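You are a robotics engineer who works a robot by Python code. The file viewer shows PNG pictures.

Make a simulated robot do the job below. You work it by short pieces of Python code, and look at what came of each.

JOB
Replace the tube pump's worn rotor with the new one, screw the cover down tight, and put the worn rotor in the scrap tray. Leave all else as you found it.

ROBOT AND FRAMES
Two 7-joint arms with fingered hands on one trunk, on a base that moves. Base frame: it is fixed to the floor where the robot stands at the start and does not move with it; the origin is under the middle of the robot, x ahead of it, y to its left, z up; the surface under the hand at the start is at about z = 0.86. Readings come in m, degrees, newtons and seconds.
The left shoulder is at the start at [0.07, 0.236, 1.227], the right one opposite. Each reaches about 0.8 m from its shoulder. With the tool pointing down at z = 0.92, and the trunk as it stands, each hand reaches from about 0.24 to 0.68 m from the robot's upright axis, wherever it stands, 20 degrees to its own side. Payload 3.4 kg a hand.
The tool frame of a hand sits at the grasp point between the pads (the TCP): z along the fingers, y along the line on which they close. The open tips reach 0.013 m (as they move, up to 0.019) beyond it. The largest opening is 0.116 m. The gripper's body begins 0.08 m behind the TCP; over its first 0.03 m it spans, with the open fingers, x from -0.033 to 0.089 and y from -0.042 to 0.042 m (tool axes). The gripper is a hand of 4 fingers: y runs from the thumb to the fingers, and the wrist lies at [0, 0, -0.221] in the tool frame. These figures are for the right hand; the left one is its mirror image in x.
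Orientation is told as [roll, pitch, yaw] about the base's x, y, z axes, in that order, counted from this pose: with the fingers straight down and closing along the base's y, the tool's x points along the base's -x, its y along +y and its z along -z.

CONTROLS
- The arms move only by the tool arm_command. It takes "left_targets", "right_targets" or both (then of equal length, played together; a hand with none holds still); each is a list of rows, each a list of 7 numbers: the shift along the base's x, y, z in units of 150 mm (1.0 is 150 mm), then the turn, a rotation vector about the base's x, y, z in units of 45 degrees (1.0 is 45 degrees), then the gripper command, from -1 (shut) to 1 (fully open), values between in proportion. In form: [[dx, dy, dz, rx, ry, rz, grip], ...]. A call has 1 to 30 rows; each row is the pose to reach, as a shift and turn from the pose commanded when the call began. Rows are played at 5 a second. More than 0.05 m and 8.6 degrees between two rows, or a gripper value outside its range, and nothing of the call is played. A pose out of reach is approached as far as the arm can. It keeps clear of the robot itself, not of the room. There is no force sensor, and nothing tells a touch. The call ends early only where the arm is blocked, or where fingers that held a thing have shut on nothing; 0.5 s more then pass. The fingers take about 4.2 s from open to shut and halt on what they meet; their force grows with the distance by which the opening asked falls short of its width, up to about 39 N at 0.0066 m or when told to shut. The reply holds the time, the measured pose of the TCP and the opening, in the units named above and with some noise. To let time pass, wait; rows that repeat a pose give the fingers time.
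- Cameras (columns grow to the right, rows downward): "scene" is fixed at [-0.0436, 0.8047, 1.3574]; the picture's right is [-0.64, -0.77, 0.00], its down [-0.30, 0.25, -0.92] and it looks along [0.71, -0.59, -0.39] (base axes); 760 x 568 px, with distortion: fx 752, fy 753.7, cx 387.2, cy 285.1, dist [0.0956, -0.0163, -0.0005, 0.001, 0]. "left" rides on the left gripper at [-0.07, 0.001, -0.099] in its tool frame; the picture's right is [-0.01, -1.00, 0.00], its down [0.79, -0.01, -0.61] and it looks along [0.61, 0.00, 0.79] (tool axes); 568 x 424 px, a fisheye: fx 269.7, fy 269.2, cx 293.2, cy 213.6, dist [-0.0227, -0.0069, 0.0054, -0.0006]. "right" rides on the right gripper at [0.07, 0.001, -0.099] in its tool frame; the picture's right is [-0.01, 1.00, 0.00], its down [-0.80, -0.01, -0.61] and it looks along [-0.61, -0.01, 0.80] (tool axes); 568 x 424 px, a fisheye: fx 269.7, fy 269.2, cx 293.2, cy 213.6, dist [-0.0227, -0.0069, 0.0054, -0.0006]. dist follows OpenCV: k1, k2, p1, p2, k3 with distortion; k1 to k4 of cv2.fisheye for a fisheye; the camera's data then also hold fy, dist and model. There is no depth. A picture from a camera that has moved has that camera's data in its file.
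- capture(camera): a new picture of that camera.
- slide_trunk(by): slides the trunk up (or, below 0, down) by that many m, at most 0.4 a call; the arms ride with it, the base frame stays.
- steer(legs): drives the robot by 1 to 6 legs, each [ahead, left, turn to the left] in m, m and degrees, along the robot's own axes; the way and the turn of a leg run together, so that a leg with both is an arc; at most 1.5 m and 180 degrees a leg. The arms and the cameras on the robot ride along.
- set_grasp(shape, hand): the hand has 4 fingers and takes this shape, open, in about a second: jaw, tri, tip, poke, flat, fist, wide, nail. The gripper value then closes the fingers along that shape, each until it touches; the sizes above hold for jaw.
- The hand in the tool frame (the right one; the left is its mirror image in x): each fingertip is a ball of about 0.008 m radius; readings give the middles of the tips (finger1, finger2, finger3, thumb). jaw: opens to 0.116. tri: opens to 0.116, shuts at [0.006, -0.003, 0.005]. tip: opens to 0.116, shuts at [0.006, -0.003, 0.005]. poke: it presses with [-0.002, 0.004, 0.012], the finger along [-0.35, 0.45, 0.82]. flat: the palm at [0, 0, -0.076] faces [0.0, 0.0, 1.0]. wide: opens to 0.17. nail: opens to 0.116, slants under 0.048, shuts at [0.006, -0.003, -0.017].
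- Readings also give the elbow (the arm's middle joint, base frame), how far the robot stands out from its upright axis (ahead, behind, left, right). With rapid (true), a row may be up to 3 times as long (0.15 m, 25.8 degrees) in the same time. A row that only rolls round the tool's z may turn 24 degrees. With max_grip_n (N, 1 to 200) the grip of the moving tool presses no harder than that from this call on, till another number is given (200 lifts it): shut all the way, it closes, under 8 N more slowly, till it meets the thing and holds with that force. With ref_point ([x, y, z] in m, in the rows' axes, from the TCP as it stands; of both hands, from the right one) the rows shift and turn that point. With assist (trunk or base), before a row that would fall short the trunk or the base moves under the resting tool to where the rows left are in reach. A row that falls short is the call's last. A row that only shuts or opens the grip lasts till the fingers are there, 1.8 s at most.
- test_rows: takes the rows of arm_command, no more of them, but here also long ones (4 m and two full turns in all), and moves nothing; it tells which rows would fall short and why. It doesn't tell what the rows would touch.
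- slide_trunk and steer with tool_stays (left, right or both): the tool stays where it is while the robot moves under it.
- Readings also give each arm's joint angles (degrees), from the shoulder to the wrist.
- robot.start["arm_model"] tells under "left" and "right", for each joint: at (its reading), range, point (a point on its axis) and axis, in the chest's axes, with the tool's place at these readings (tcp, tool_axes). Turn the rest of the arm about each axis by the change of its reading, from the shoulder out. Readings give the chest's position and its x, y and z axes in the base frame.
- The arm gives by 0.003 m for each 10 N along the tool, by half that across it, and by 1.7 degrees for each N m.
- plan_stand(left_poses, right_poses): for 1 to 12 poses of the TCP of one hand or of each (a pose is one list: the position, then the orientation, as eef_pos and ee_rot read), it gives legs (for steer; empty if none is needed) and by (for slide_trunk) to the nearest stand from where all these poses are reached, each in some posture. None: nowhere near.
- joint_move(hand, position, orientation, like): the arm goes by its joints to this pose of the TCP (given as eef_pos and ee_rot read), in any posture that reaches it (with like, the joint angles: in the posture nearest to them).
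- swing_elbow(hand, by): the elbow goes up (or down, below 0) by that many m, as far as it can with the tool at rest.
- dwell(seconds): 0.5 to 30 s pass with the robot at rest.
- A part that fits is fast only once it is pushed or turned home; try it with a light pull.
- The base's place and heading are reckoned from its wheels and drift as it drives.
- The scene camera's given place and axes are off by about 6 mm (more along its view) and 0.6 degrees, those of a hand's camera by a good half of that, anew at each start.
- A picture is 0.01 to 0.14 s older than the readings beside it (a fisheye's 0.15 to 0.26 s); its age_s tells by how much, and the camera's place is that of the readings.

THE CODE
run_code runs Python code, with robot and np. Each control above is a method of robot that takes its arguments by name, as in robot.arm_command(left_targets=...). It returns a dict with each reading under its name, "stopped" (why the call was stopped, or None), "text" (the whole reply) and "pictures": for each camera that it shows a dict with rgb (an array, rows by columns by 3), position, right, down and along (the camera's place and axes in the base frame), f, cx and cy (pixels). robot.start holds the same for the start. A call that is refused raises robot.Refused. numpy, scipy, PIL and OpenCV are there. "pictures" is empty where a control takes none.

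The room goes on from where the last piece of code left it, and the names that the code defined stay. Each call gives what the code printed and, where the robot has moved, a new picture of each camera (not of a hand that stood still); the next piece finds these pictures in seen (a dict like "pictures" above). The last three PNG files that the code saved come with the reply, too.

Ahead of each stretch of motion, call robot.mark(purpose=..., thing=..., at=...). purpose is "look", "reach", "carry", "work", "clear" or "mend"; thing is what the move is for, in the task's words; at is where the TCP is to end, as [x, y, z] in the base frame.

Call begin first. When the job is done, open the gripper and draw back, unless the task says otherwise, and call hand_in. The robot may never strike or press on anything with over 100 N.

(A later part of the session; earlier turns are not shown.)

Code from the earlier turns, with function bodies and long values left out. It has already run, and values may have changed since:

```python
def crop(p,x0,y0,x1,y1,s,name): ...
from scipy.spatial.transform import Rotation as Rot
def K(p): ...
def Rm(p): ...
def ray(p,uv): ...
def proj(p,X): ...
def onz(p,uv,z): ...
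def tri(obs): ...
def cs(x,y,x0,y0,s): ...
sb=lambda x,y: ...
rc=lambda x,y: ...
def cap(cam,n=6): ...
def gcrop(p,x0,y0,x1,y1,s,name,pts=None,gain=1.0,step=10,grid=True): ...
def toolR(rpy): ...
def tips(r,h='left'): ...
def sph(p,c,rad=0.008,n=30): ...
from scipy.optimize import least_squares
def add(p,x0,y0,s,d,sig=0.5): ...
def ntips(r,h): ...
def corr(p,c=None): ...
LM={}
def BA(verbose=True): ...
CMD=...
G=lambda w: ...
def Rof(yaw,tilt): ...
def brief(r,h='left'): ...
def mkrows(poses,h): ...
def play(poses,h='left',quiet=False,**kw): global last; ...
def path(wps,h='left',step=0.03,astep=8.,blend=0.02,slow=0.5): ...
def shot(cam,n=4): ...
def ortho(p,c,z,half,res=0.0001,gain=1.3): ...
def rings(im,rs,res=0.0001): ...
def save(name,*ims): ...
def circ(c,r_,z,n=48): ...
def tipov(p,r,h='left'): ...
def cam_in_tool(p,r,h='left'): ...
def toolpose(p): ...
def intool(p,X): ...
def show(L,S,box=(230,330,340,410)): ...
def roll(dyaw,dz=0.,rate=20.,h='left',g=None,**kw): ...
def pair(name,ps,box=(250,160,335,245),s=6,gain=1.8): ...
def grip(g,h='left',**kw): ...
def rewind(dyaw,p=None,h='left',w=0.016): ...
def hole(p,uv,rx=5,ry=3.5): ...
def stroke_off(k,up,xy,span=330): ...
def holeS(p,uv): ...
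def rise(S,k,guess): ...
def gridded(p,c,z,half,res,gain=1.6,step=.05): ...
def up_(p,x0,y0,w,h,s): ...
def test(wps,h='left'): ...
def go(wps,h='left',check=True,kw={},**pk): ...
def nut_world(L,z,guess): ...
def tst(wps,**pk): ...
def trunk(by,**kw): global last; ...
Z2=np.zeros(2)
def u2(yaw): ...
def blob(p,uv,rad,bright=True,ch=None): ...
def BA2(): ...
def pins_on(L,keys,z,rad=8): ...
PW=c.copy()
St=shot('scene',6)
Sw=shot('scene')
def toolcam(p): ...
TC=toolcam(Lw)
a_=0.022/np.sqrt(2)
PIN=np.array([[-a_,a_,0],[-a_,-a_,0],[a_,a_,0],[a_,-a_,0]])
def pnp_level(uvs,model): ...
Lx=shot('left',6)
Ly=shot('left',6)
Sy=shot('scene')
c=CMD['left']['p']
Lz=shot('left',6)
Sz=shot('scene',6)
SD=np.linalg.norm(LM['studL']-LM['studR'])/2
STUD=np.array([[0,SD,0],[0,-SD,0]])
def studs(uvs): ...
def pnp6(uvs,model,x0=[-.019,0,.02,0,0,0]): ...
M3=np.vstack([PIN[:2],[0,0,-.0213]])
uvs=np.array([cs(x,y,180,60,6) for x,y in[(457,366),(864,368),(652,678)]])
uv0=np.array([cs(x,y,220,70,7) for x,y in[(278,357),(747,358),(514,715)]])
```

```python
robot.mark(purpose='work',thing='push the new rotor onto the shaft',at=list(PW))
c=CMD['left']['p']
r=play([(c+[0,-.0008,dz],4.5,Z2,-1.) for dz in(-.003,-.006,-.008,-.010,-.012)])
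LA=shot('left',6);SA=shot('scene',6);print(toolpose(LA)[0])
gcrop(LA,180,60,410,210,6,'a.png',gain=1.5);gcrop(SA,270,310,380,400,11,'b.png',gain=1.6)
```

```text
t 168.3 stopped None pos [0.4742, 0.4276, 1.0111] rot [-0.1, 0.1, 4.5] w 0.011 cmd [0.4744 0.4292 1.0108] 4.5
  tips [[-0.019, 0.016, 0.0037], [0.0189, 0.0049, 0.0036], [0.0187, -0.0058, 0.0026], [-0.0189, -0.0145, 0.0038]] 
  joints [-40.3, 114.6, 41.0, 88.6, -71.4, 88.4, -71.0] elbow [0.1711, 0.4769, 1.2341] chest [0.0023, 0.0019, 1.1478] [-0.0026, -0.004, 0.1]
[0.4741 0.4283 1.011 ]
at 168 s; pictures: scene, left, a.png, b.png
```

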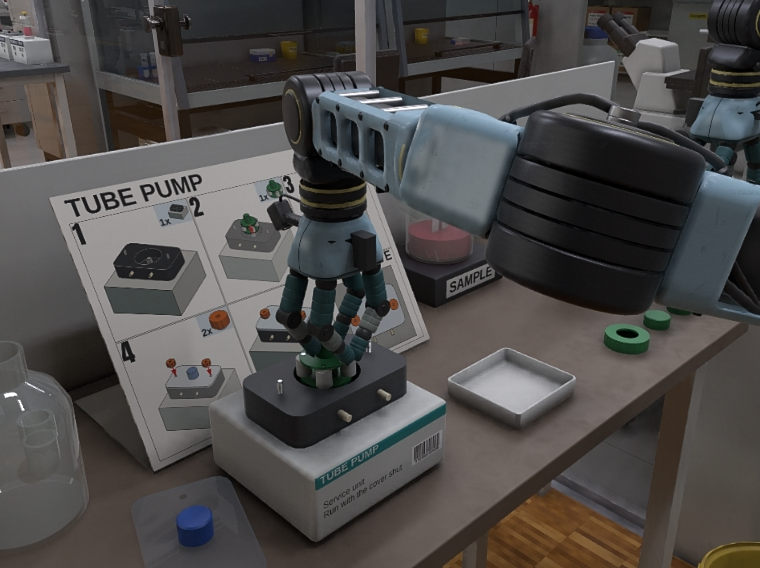

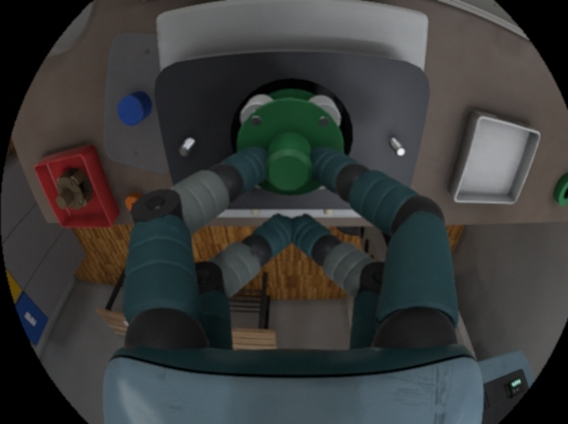

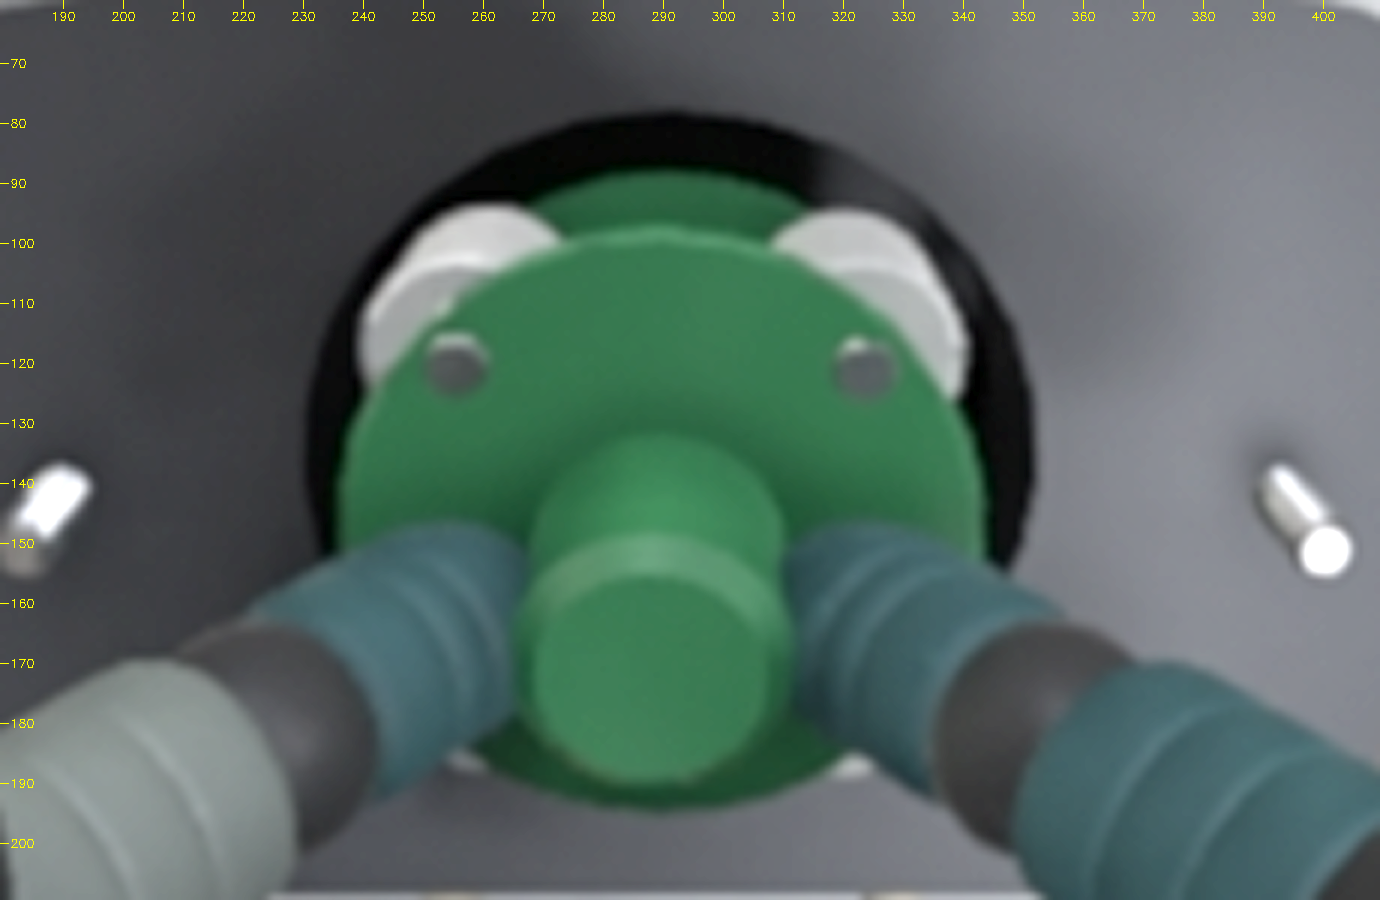

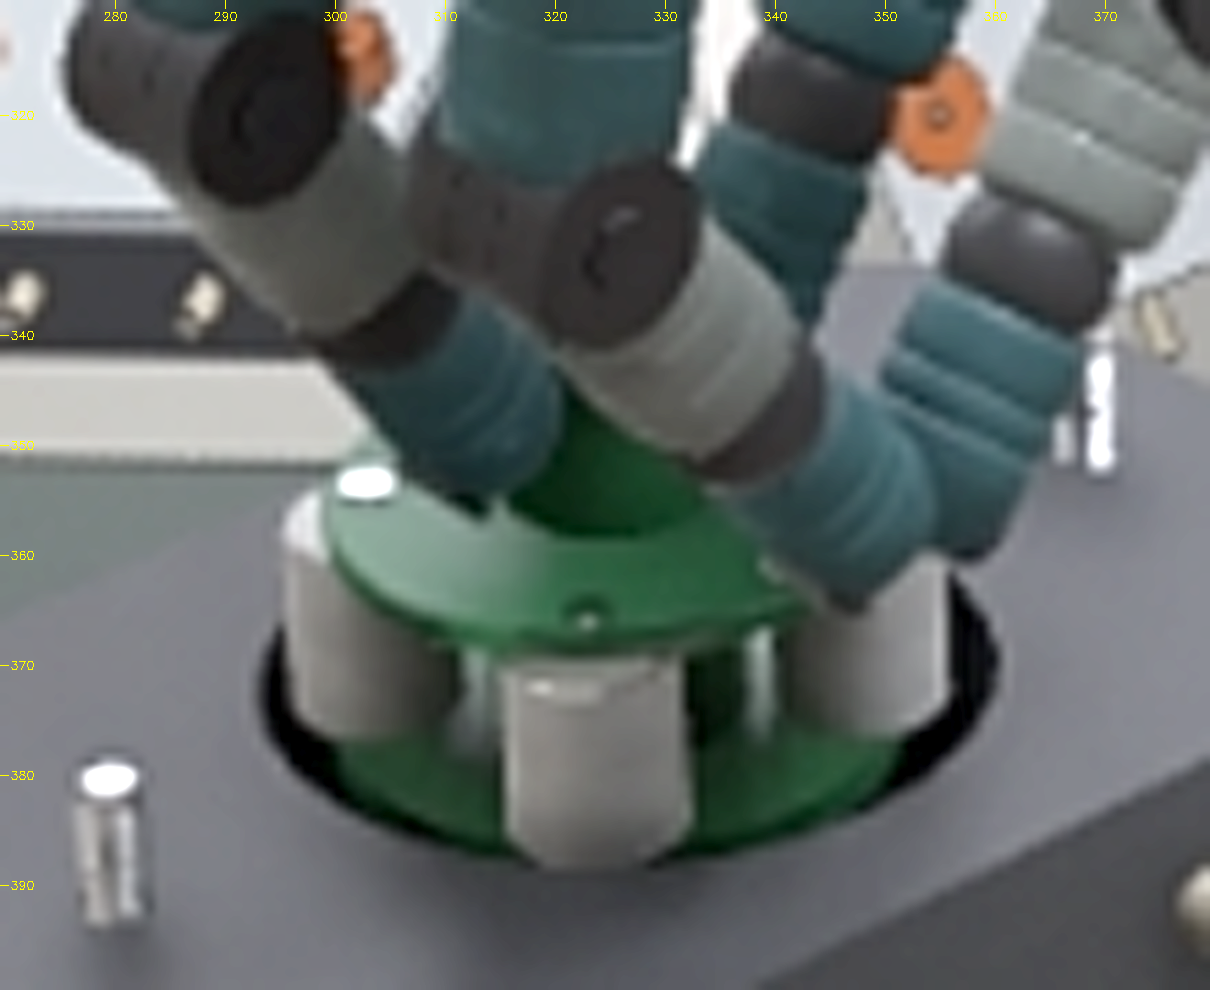

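```python
print('studs',studs([cs(24,552,180,60,6),cs(1326,551,180,60,6)]),LA['age_s'])
c=CMD['left']['p']
r=play([(c+[0,0,dz],4.5,Z2,-1.) for dz in(-.002,-.004,-.007,-.010,-.013,-.016,-.019,-.021,-.0225)])
LB=shot('left',6);SB=shot('scene',6);print(toolpose(LB)[0])
gcrop(LB,160,70,430,220,5,'a.png',gain=1.5);gcrop(SB,270,310,380,400,11,'b.png',[(304.5,371.5),(324.6,383.0),(348.4,371.6)],gain=1.6)
```

```text
studs (array([-17.6079,   0.3187,  25.2123]), np.float64(-0.1822537079173018), np.float64(2.5579538487363607e-12)) 0.221
t 170.3 stopped None pos [0.4729, 0.4283, 0.9905] rot [-0.1, -0.1, 4.6] w 0.0111 cmd [0.4744 0.4292 0.9883] 4.5
  tips [[-0.019, 0.016, 0.0037], [0.0189, 0.0049, 0.0036], [0.0187, -0.0058, 0.0026], [-0.0189, -0.0145, 0.0038]] 
  joints [-41.6, 113.7, 39.6, 90.1, -72.5, 85.5, -70.5] elbow [0.1712, 0.4795, 1.2277] chest [0.0037, 0.0004, 1.1468] [-0.0026, -0.004, 0.1]
[0.4737 0.4284 0.9909]
at 170 s; pictures: scene, left, a.png, b.png
```

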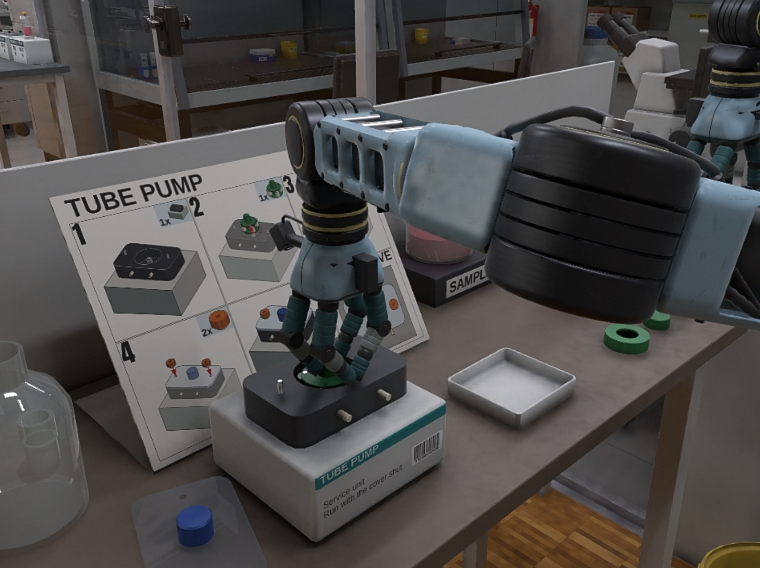

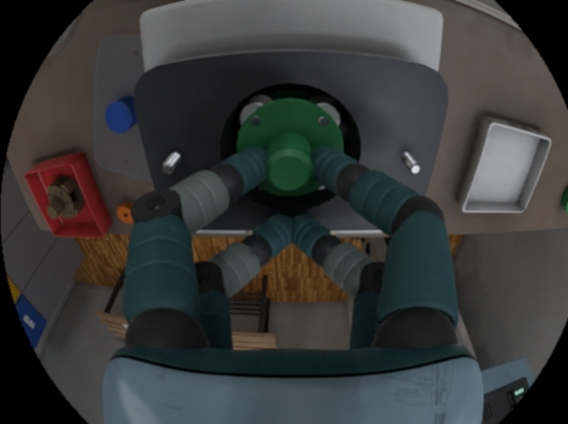

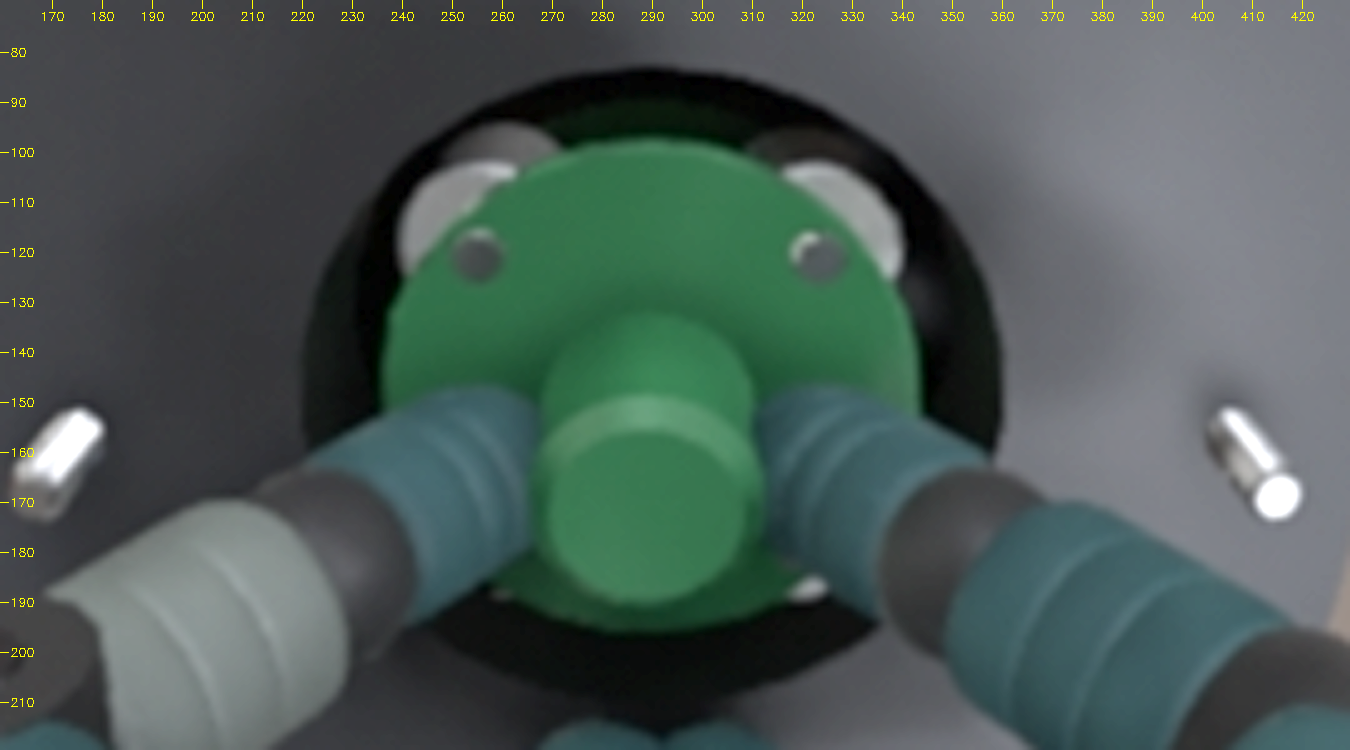

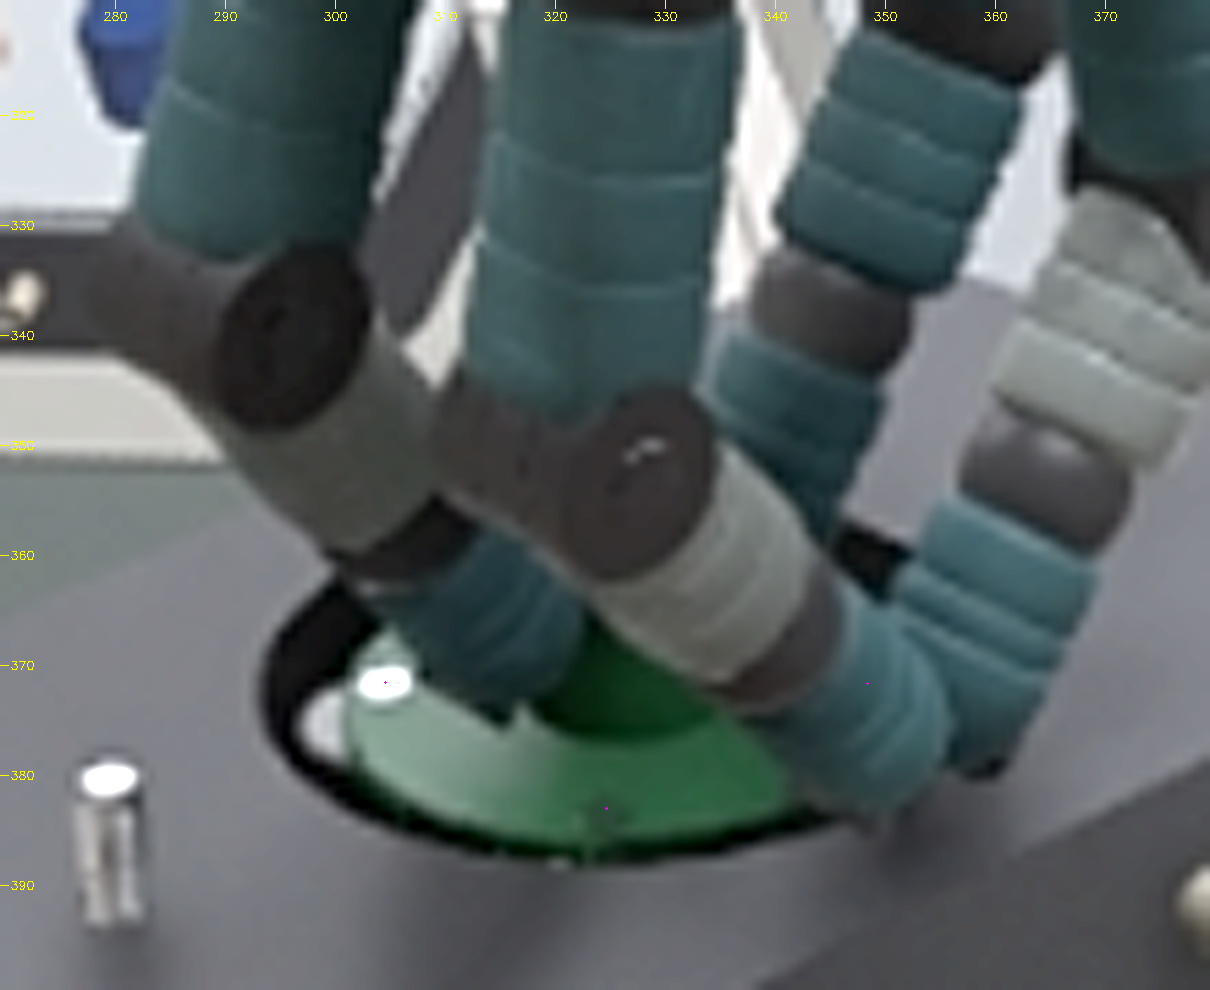

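```python
robot.mark(purpose='clear',thing='new rotor',at=list(PW))
c=CMD['left']['p']
r=play([(c+[0,0,.002],4.5,Z2,-1.),(c+[0,0,.002],4.5,Z2,G(.034))])
assert min(abs(t[1]) for t in r['left_fingertips'])>.02
LC=shot('left',4)
KN=np.array([0.4865,0.5865]);YC=-14.
CT_=np.array([*KN,0.880])-0.019*u2(YC)
robot.mark(purpose='reach',thing='pump cover',at=list(CT_))
c=CMD['left']['p']
wps=[dict(p=c+[0,0,.04]),dict(p=[CT_[0],CT_[1]+.003,1.02],yaw=YC,g=G(.042)),dict(p=CT_+[0,.0015,.026])]
print(tst(wps+[dict(p=CT_)],step=.026,blend=.025))
r=go(wps,step=.026,blend=.025,slow=.2)
LD=shot('left',6);SD_=shot('scene',6);print(toolpose(LD)[0],CT_)
gcrop(SD_,270,330,380,400,11,'b.png',[(304.5,371.5),(324.6,383.0),(348.4,371.6),cs(677,281,270,330,12)],gain=1.4)
gcrop(LD,180,0,410,270,5,'a.png',gain=1.6)
```

```text
t 171.8 stopped None pos [0.473, 0.4284, 0.9905] rot [-0.1, 0.1, 4.5] w 0.0356 cmd [0.4744 0.4292 0.9903] 4.5
  tips [[-0.0197, 0.0247, 0.0039], [0.0192, 0.0238, 0.004], [0.0182, -0.0243, 0.0037], [-0.0189, -0.0256, 0.0043]] 
  joints [-41.6, 113.7, 39.6, 89.9, -72.4, 85.6, -70.7] elbow [0.1712, 0.4795, 1.2277] chest [0.0039, 0.0008, 1.1467] [-0.0026, -0.004, 0.1]
every row is in reach
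14 rows
t 175.1 stopped None pos [0.4664, 0.5906, 0.9058] rot [-0.2, 0.0, -13.7] w 0.0423 cmd [0.4681 0.5926 0.906 ] -14.0
  tips [[-0.0193, 0.0294, 0.0048], [0.0189, 0.0285, 0.0043], [0.0189, -0.0299, 0.0042], [-0.0187, -0.029, 0.0042]] 
  joints [-55.8, 114.1, 31.3, 59.5, -64.0, 74.7, -120.7] elbow [0.19, 0.4795, 1.1967] chest [0.002, 0.002, 1.146] [-0.0026, -0.004, 0.1]
[0.4656 0.5902 0.9062] [0.4681 0.5911 0.88  ]
at 175 s; pictures: scene, left, b.png, a.png
```

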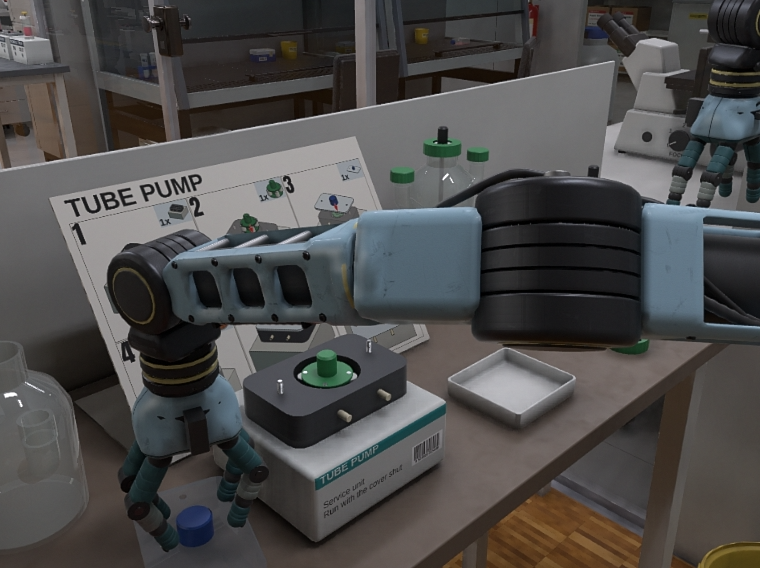

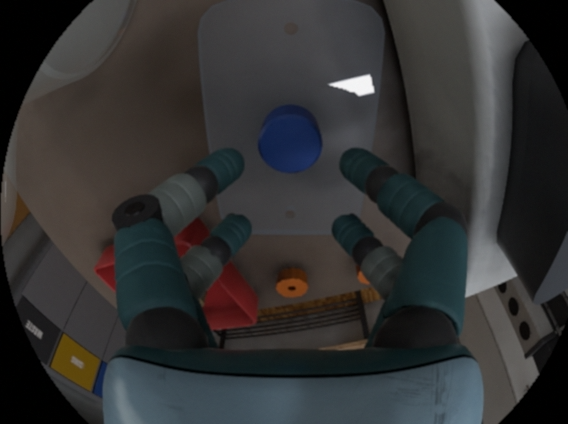

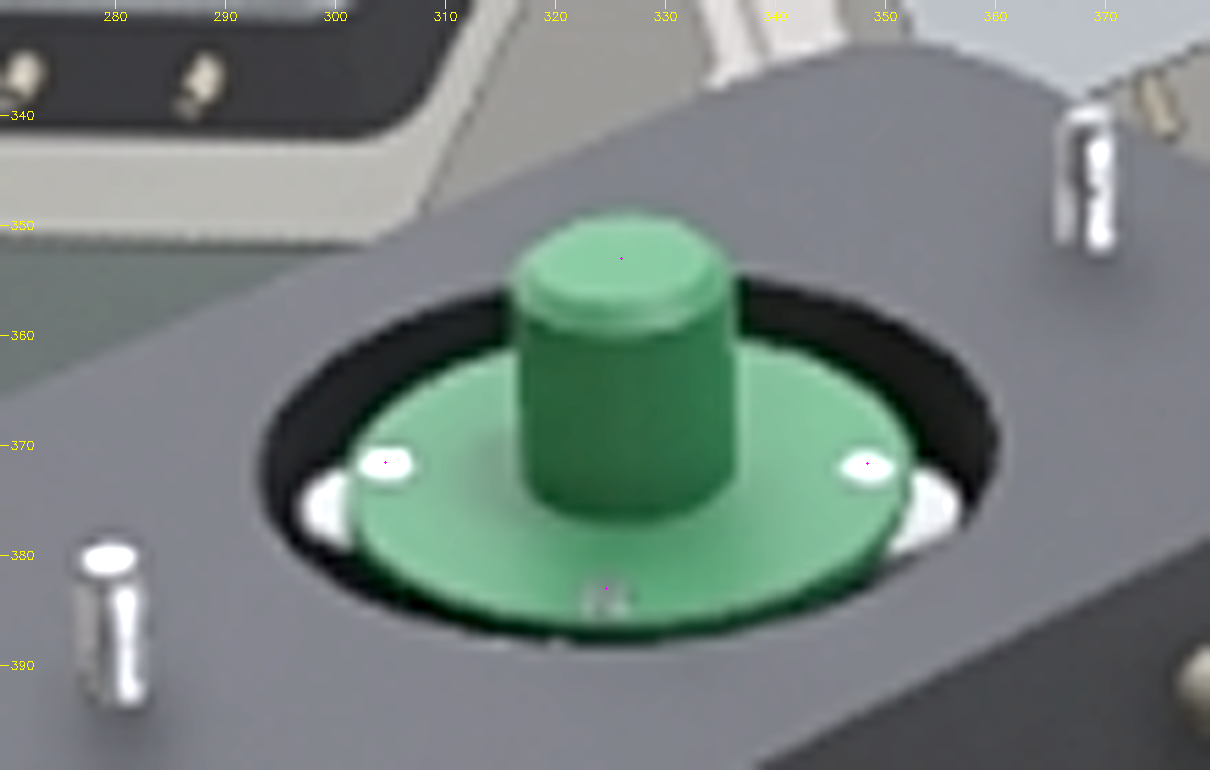

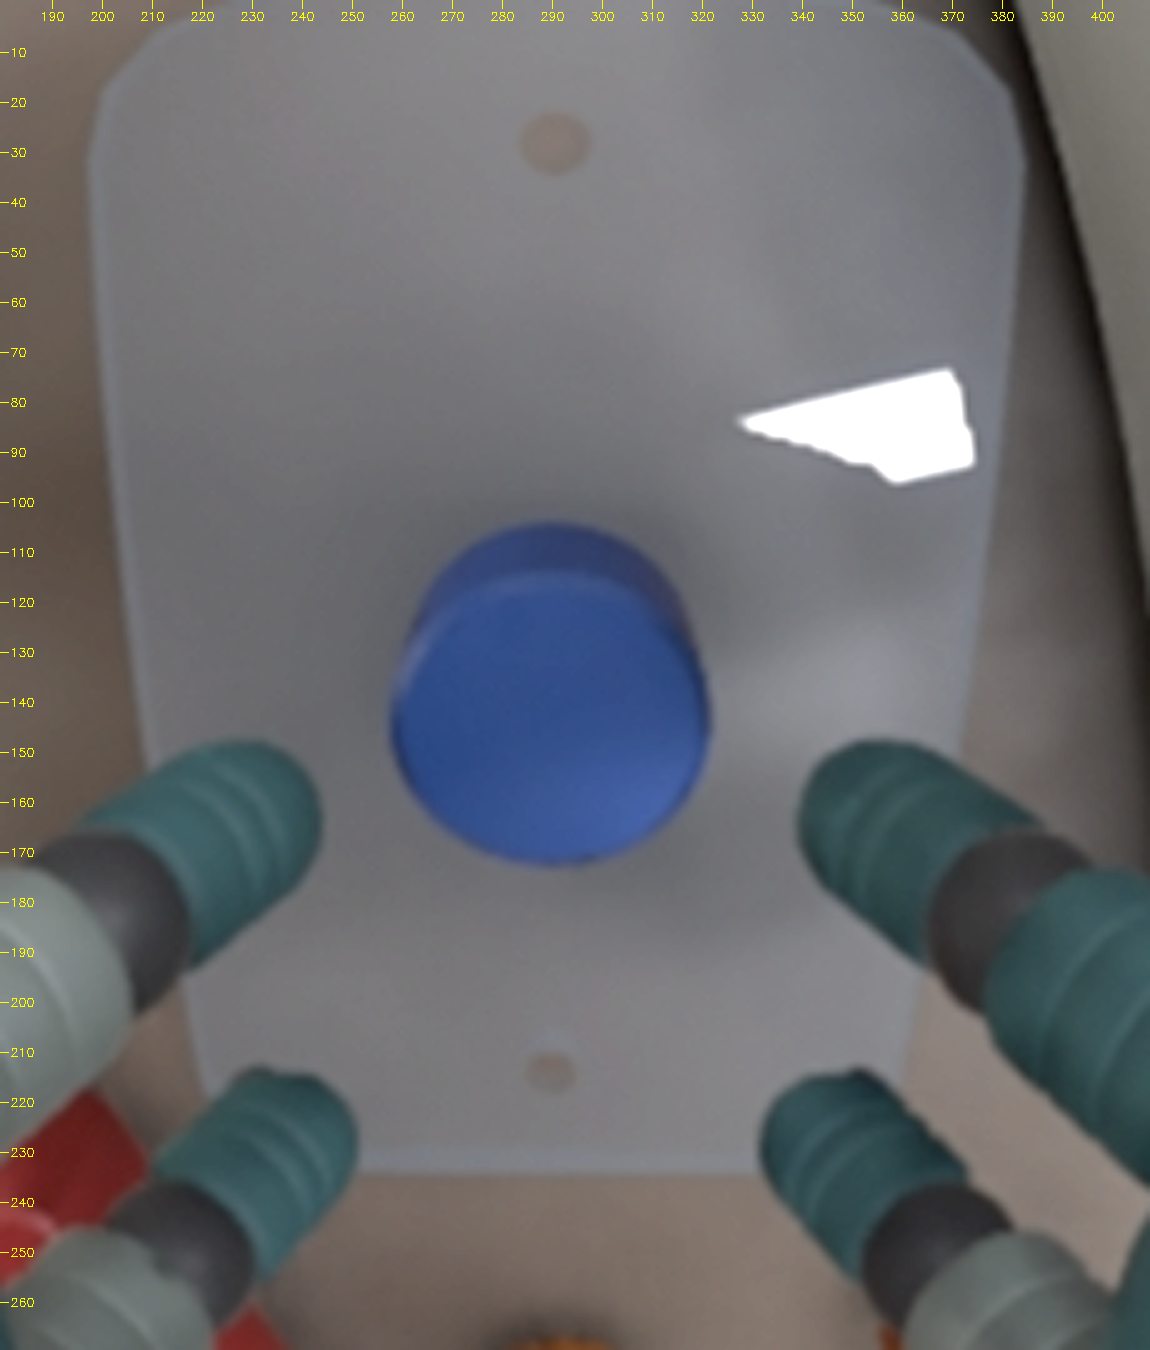

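```python
COV=np.array([[-SD,0,0],[SD,0,0],[0,0,-.020]])
e=pnp_level(np.array([cs(x,y,180,0,5) for x,y in[(555,144),(551,1072),(551,726)]]),COV);print(e)
c=CMD['left']['p'];T=toolR([0,0,YC]);d=T@((e[0]-[-18.8,0.8,17.0])/1000);print(d)
r=go([dict(p=c+d*[.8,.8,1],g=G(.040))],step=.012,slow=.15)
LE=shot('left',6);SE=shot('scene',4);print(toolpose(LE)[0])
gcrop(LE,170,0,420,280,4,'a.png',gain=1.6)
```

```text
(array([-20.2515,   1.3642,  42.7625]), np.float64(0.3164403294196404), np.float64(0.16343294914781836))
[ 0.0015  0.0002 -0.0258]
4 rows
t 176.3 stopped None pos [0.4677, 0.5922, 0.8786] rot [-0.2, 0.0, -13.8] w 0.0405 cmd [0.4693 0.5928 0.8802] -14.0
  tips [[-0.0193, 0.0281, 0.0042], [0.0193, 0.0283, 0.0042], [0.0188, -0.0281, 0.0038], [-0.0183, -0.0279, 0.0039]] 
  joints [-59.5, 116.7, 27.7, 57.7, -58.5, 69.8, -122.6] elbow [0.1984, 0.4753, 1.1948] chest [0.0021, 0.002, 1.1462] [-0.0026, -0.004, 0.1]
[0.4678 0.5907 0.8802]
at 176 s; pictures: scene, left, a.png
```

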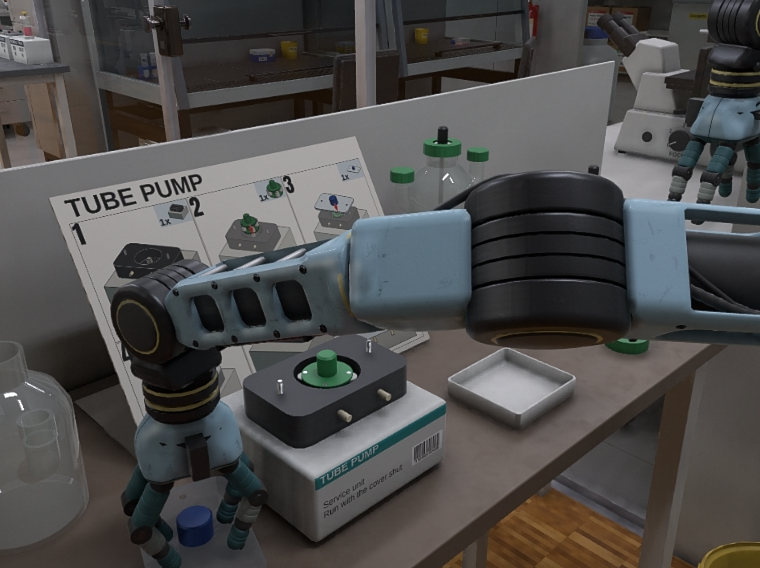

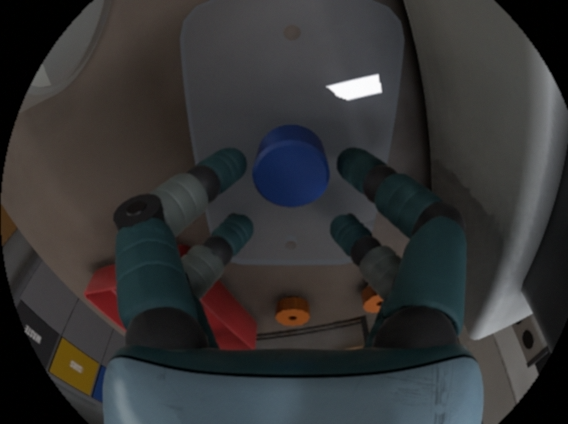

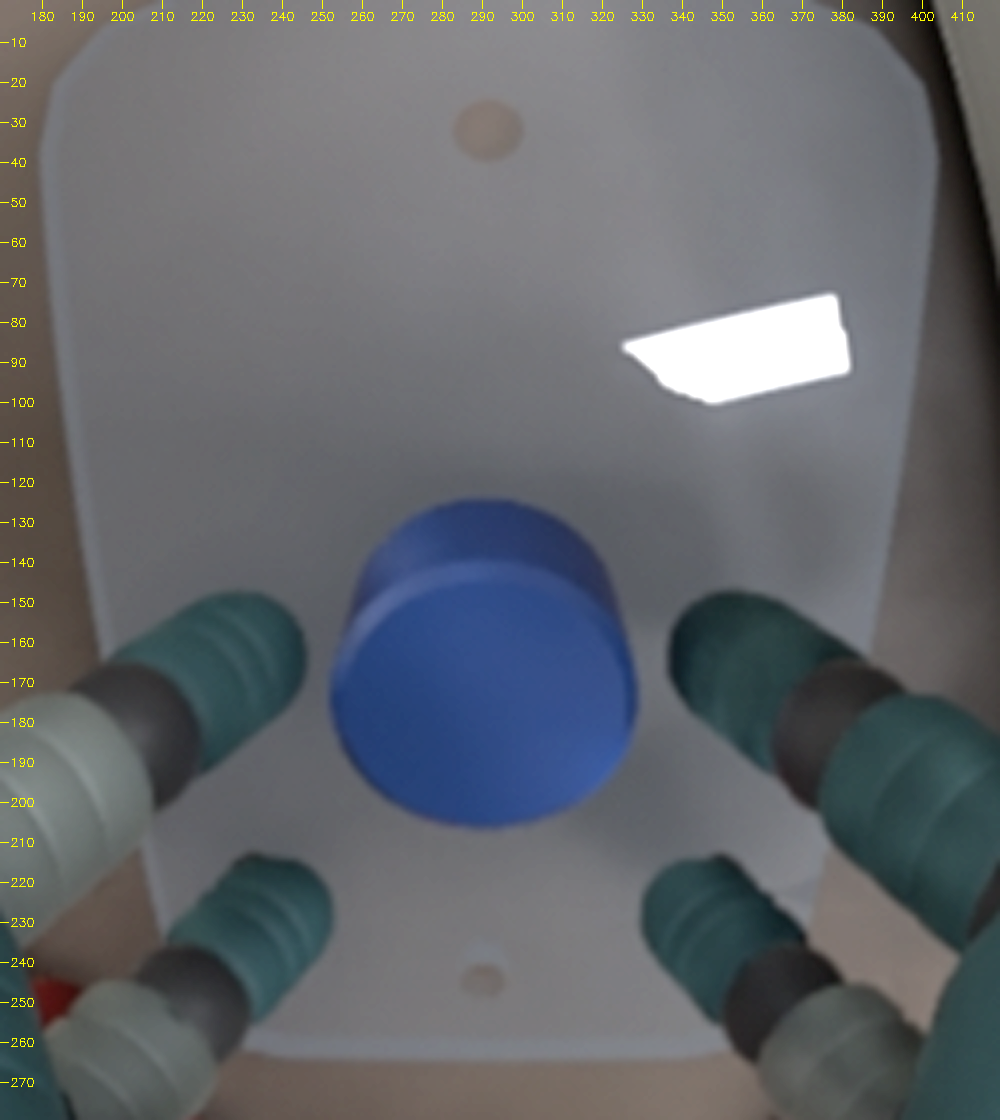

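```python
uvE=np.array([cs(x,y,170,0,4) for x,y in[(488,131),(483,981),(484,698)]]);print(pnp_level(uvE,COV))
GC=G(.020)
r=grip(GC,max_grip_n=7)
LF=shot('left',6);SF=shot('scene',4);print(toolpose(LF)[0])
gcrop(LF,170,0,420,280,4,'a.png',uvE,gain=1.6)
```

```text
(array([-17.3266,   0.7138,  16.9286]), np.float64(0.34757786833269816), np.float64(0.9089338136613208))
t 178.1 stopped None pos [0.4678, 0.5923, 0.8784] rot [-0.2, 0.0, -13.8] w 0.024 cmd [0.4693 0.5928 0.8802] -14.0
  tips [[-0.0193, 0.0227, 0.0045], [0.019, 0.0091, 0.0016], [0.0184, -0.0089, 0.0008], [-0.0189, -0.0209, 0.0035]] 
  joints [-59.5, 116.7, 27.7, 57.7, -58.6, 69.8, -122.5] elbow [0.1991, 0.477, 1.1934] chest [0.0022, 0.002, 1.1461] [-0.0026, -0.004, 0.1]
[0.4679 0.5907 0.8801]
at 178 s; pictures: scene, left, a.png
```

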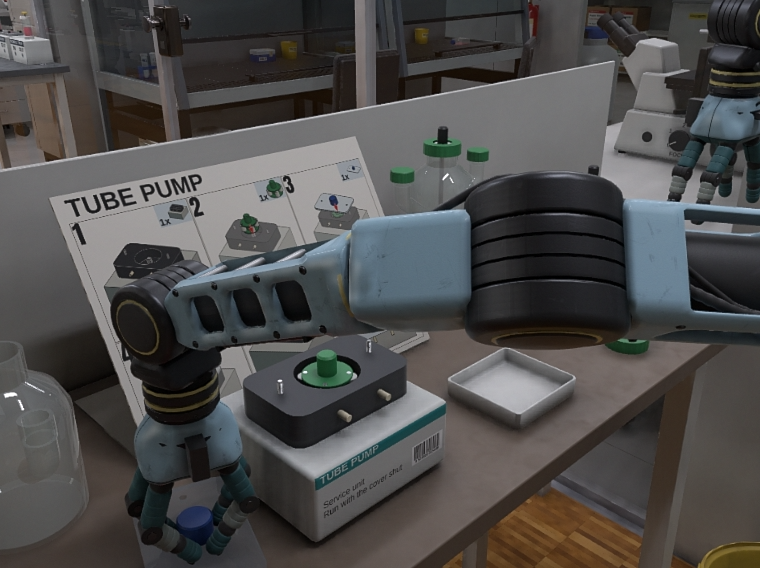

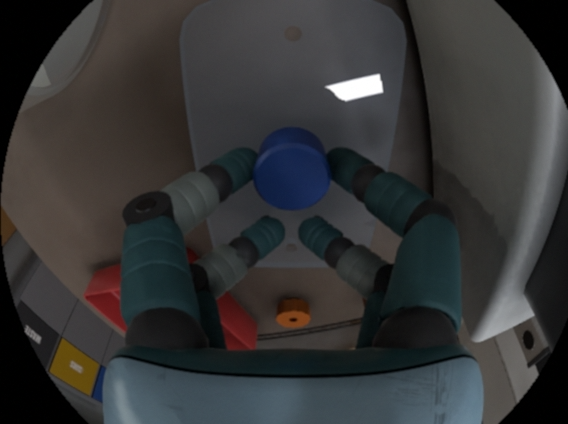

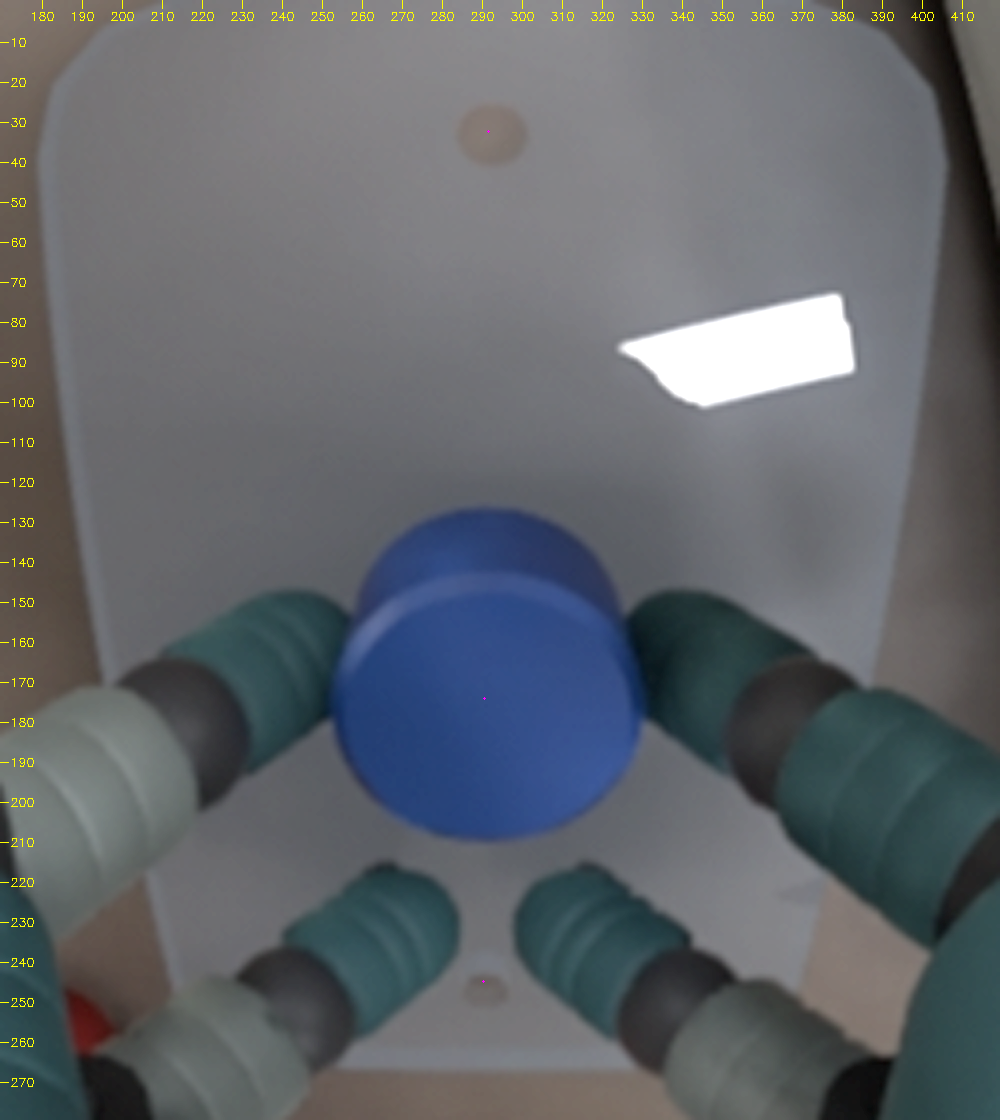

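```python
uvF=np.array([cs(x,y,170,0,4) for x,y in[(492,135),(487,991),(488,711)]]);eF=pnp_level(uvF,COV);print(eF)
YF=94.4+eF[1]
SC=(LM['studL']+LM['studR'])/2
CF=np.array([SC[0],SC[1],0.980])-toolR([0,0,YF])@(eF[0]/1000)+[0.0003,0.0013,0];print(CF,YF)
robot.mark(purpose='carry',thing='pump cover onto the studs',at=list(CF))
c=CMD['left']['p']
r=go([dict(p=c+[0,.004,.03]),dict(p=c+[0,.006,.075],yaw=-4),dict(p=[c[0]+.004,c[1],1.042],yaw=18),dict(p=[CF[0],CF[1],1.042],yaw=YF),dict(p=CF+[0,0,.024])],step=.022,blend=.02,slow=.2,kw=dict(max_grip_n=14))
import time;time.sleep(.4)
LG=shot('left',6);SG=shot('scene',6);print(toolpose(LG)[0])
gcrop(LG,170,0,420,280,4,'a.png',uvF,gain=1.4);gcrop(SG,235,300,420,430,7,'b.png',gain=1.5)
```

```text
(array([-16.7978,   0.2419,  15.2257]), np.float64(0.2656912825006633), np.float64(0.8059795683665811))
[0.4942 0.4144 0.9952] 94.66569128250067
20 rows
t 182.7 stopped None pos [0.4946, 0.4106, 1.018] rot [0.0, -0.1, 94.7] w 0.0212 cmd [0.4942 0.4144 1.0192] 94.7
  tips [[-0.0189, 0.0207, 0.0049], [0.0189, 0.0071, 0.0009], [0.019, -0.0075, 0.0012], [-0.0192, -0.0209, 0.0052]] 
  joints [-30.5, 133.1, 17.2, 84.9, -50.9, 75.6, 12.9] elbow [0.1908, 0.4322, 1.2992] chest [0.0026, 0.0008, 1.1466] [-0.0026, -0.004, 0.1]
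[0.4935 0.4115 1.0191]
at 183 s; pictures: scene, left, a.png, b.png
```

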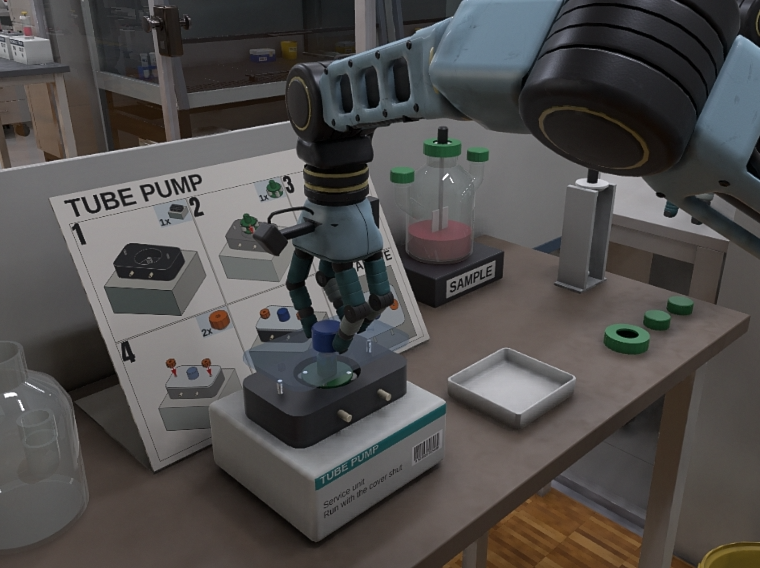

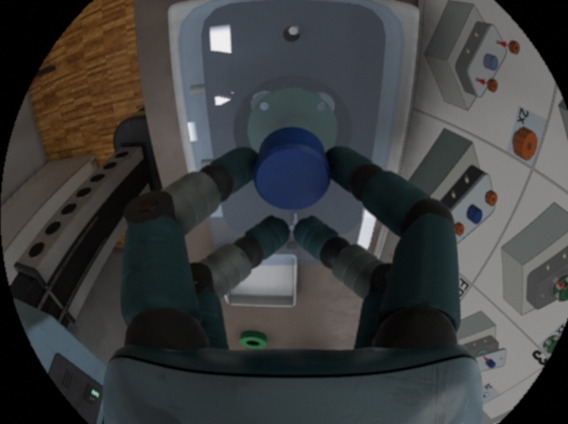

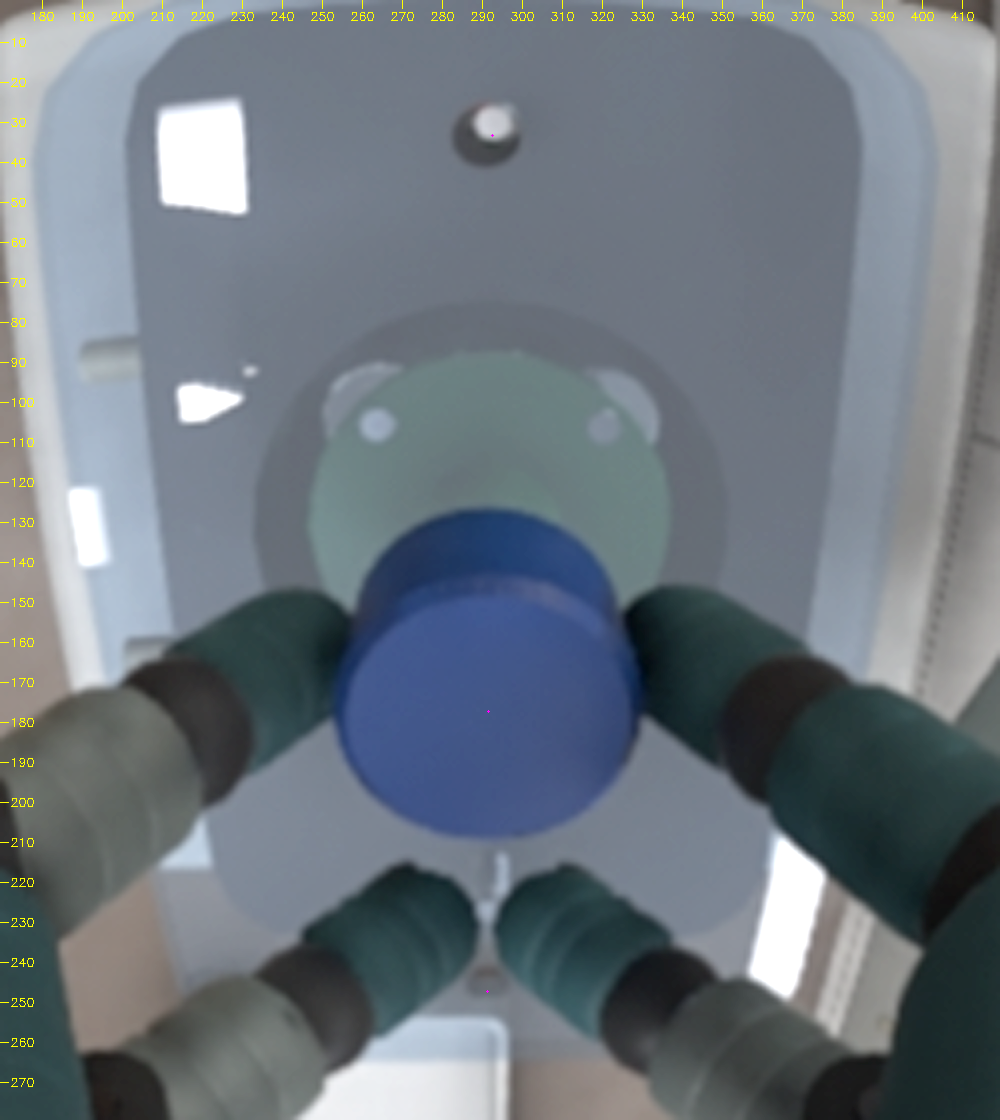

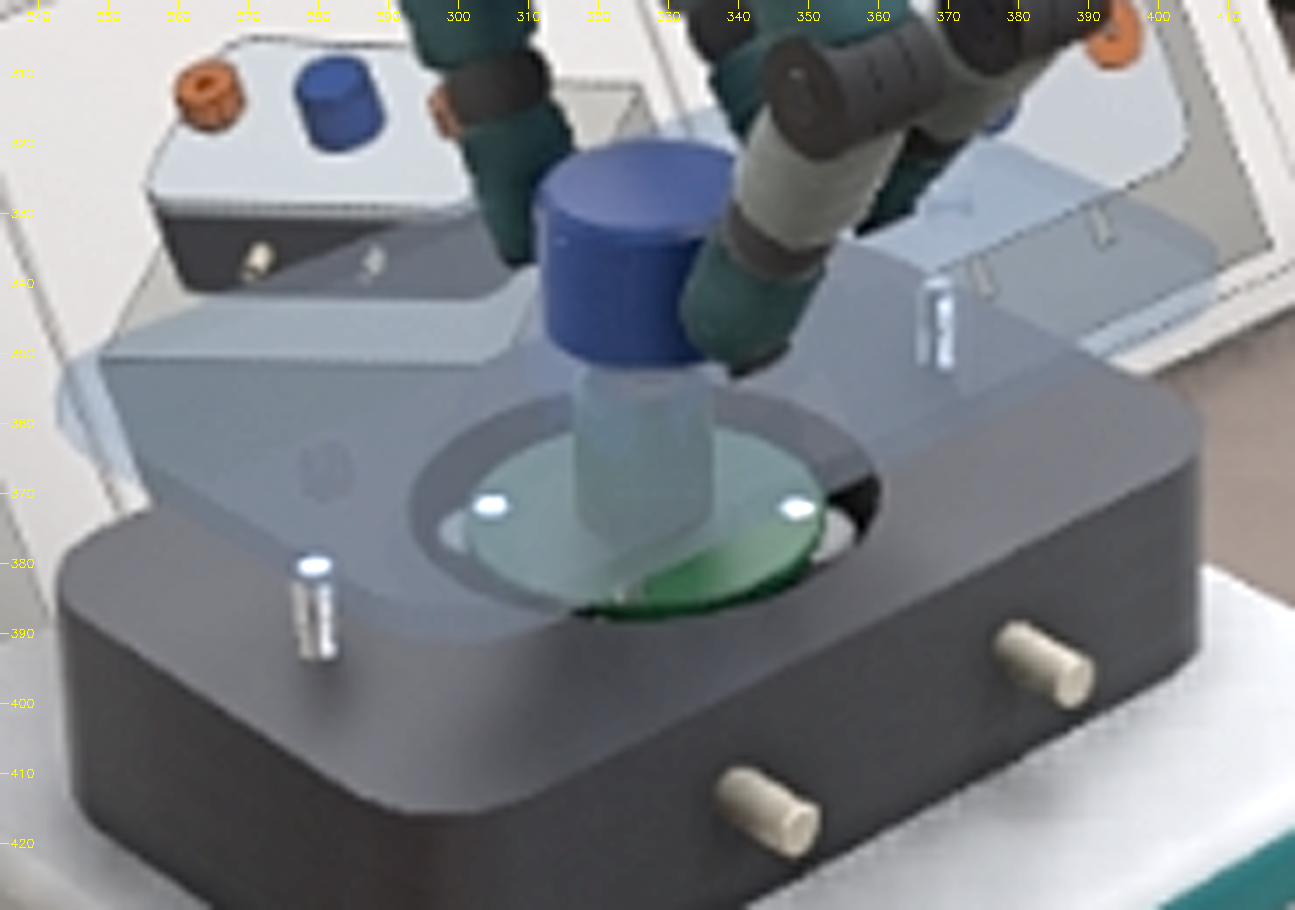

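```python
STX=np.array([[-SD,0,0],[SD,0,0],[-a_,a_,.0148],[-a_,-a_,.0148]])
eS=pnp_level(np.array([cs(x,y,170,0,4) for x,y in[(494,123),(487,913),(376,424),(604,426)]]),STX);print('studs',eS)
uvG=np.array([cs(x,y,170,0,4) for x,y in[(487,134),(485,982),(489,713)]]);eG=pnp_level(uvG,COV);print('cover',eG)
print(pnp6(uvF,COV),pnp6(uvG,COV))
pair('a.png',[LF,LG],box=(262,200,322,275),s=11,gain=1.5)
pair('b.png',[LF,LG],box=(245,120,340,215),s=7,gain=1.8)
for z in(1.0015,1.0025,1.0035): print(z,(onz(corr(SG),cs(326,456,235,300,7),z)-LM['studL'])[:2]*1000,(onz(corr(SG),cs(951,207,235,300,7),z)-LM['studR'])[:2]*1000)
```

```text
studs (array([-18.9386,   0.2996,  30.4775]), np.float64(0.4113537531864207), np.float64(0.5501075377218569))
cover (array([-16.7094,   0.4284,  16.0633]), np.float64(0.08457032580729003), np.float64(0.7510249649300249))
(array([-16.7098,   0.2608,  15.4826]), array([-0.1161,  0.8572,  0.2707]), np.float64(0.0)) (array([-16.7825,   0.6656,  15.8534]), array([-1.5647, -0.6305,  0.1683]), np.float64(2.842170943040401e-14))
1.0015 [ 2.8632 -4.401 ] [-2.9773 -0.2044]
1.0025 [ 1.3355 -3.4929] [-4.5138  1.0155]
1.0035 [-0.1922 -2.5848] [-6.0502  2.2354]
at 183 s; pictures: a.png, b.png
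```

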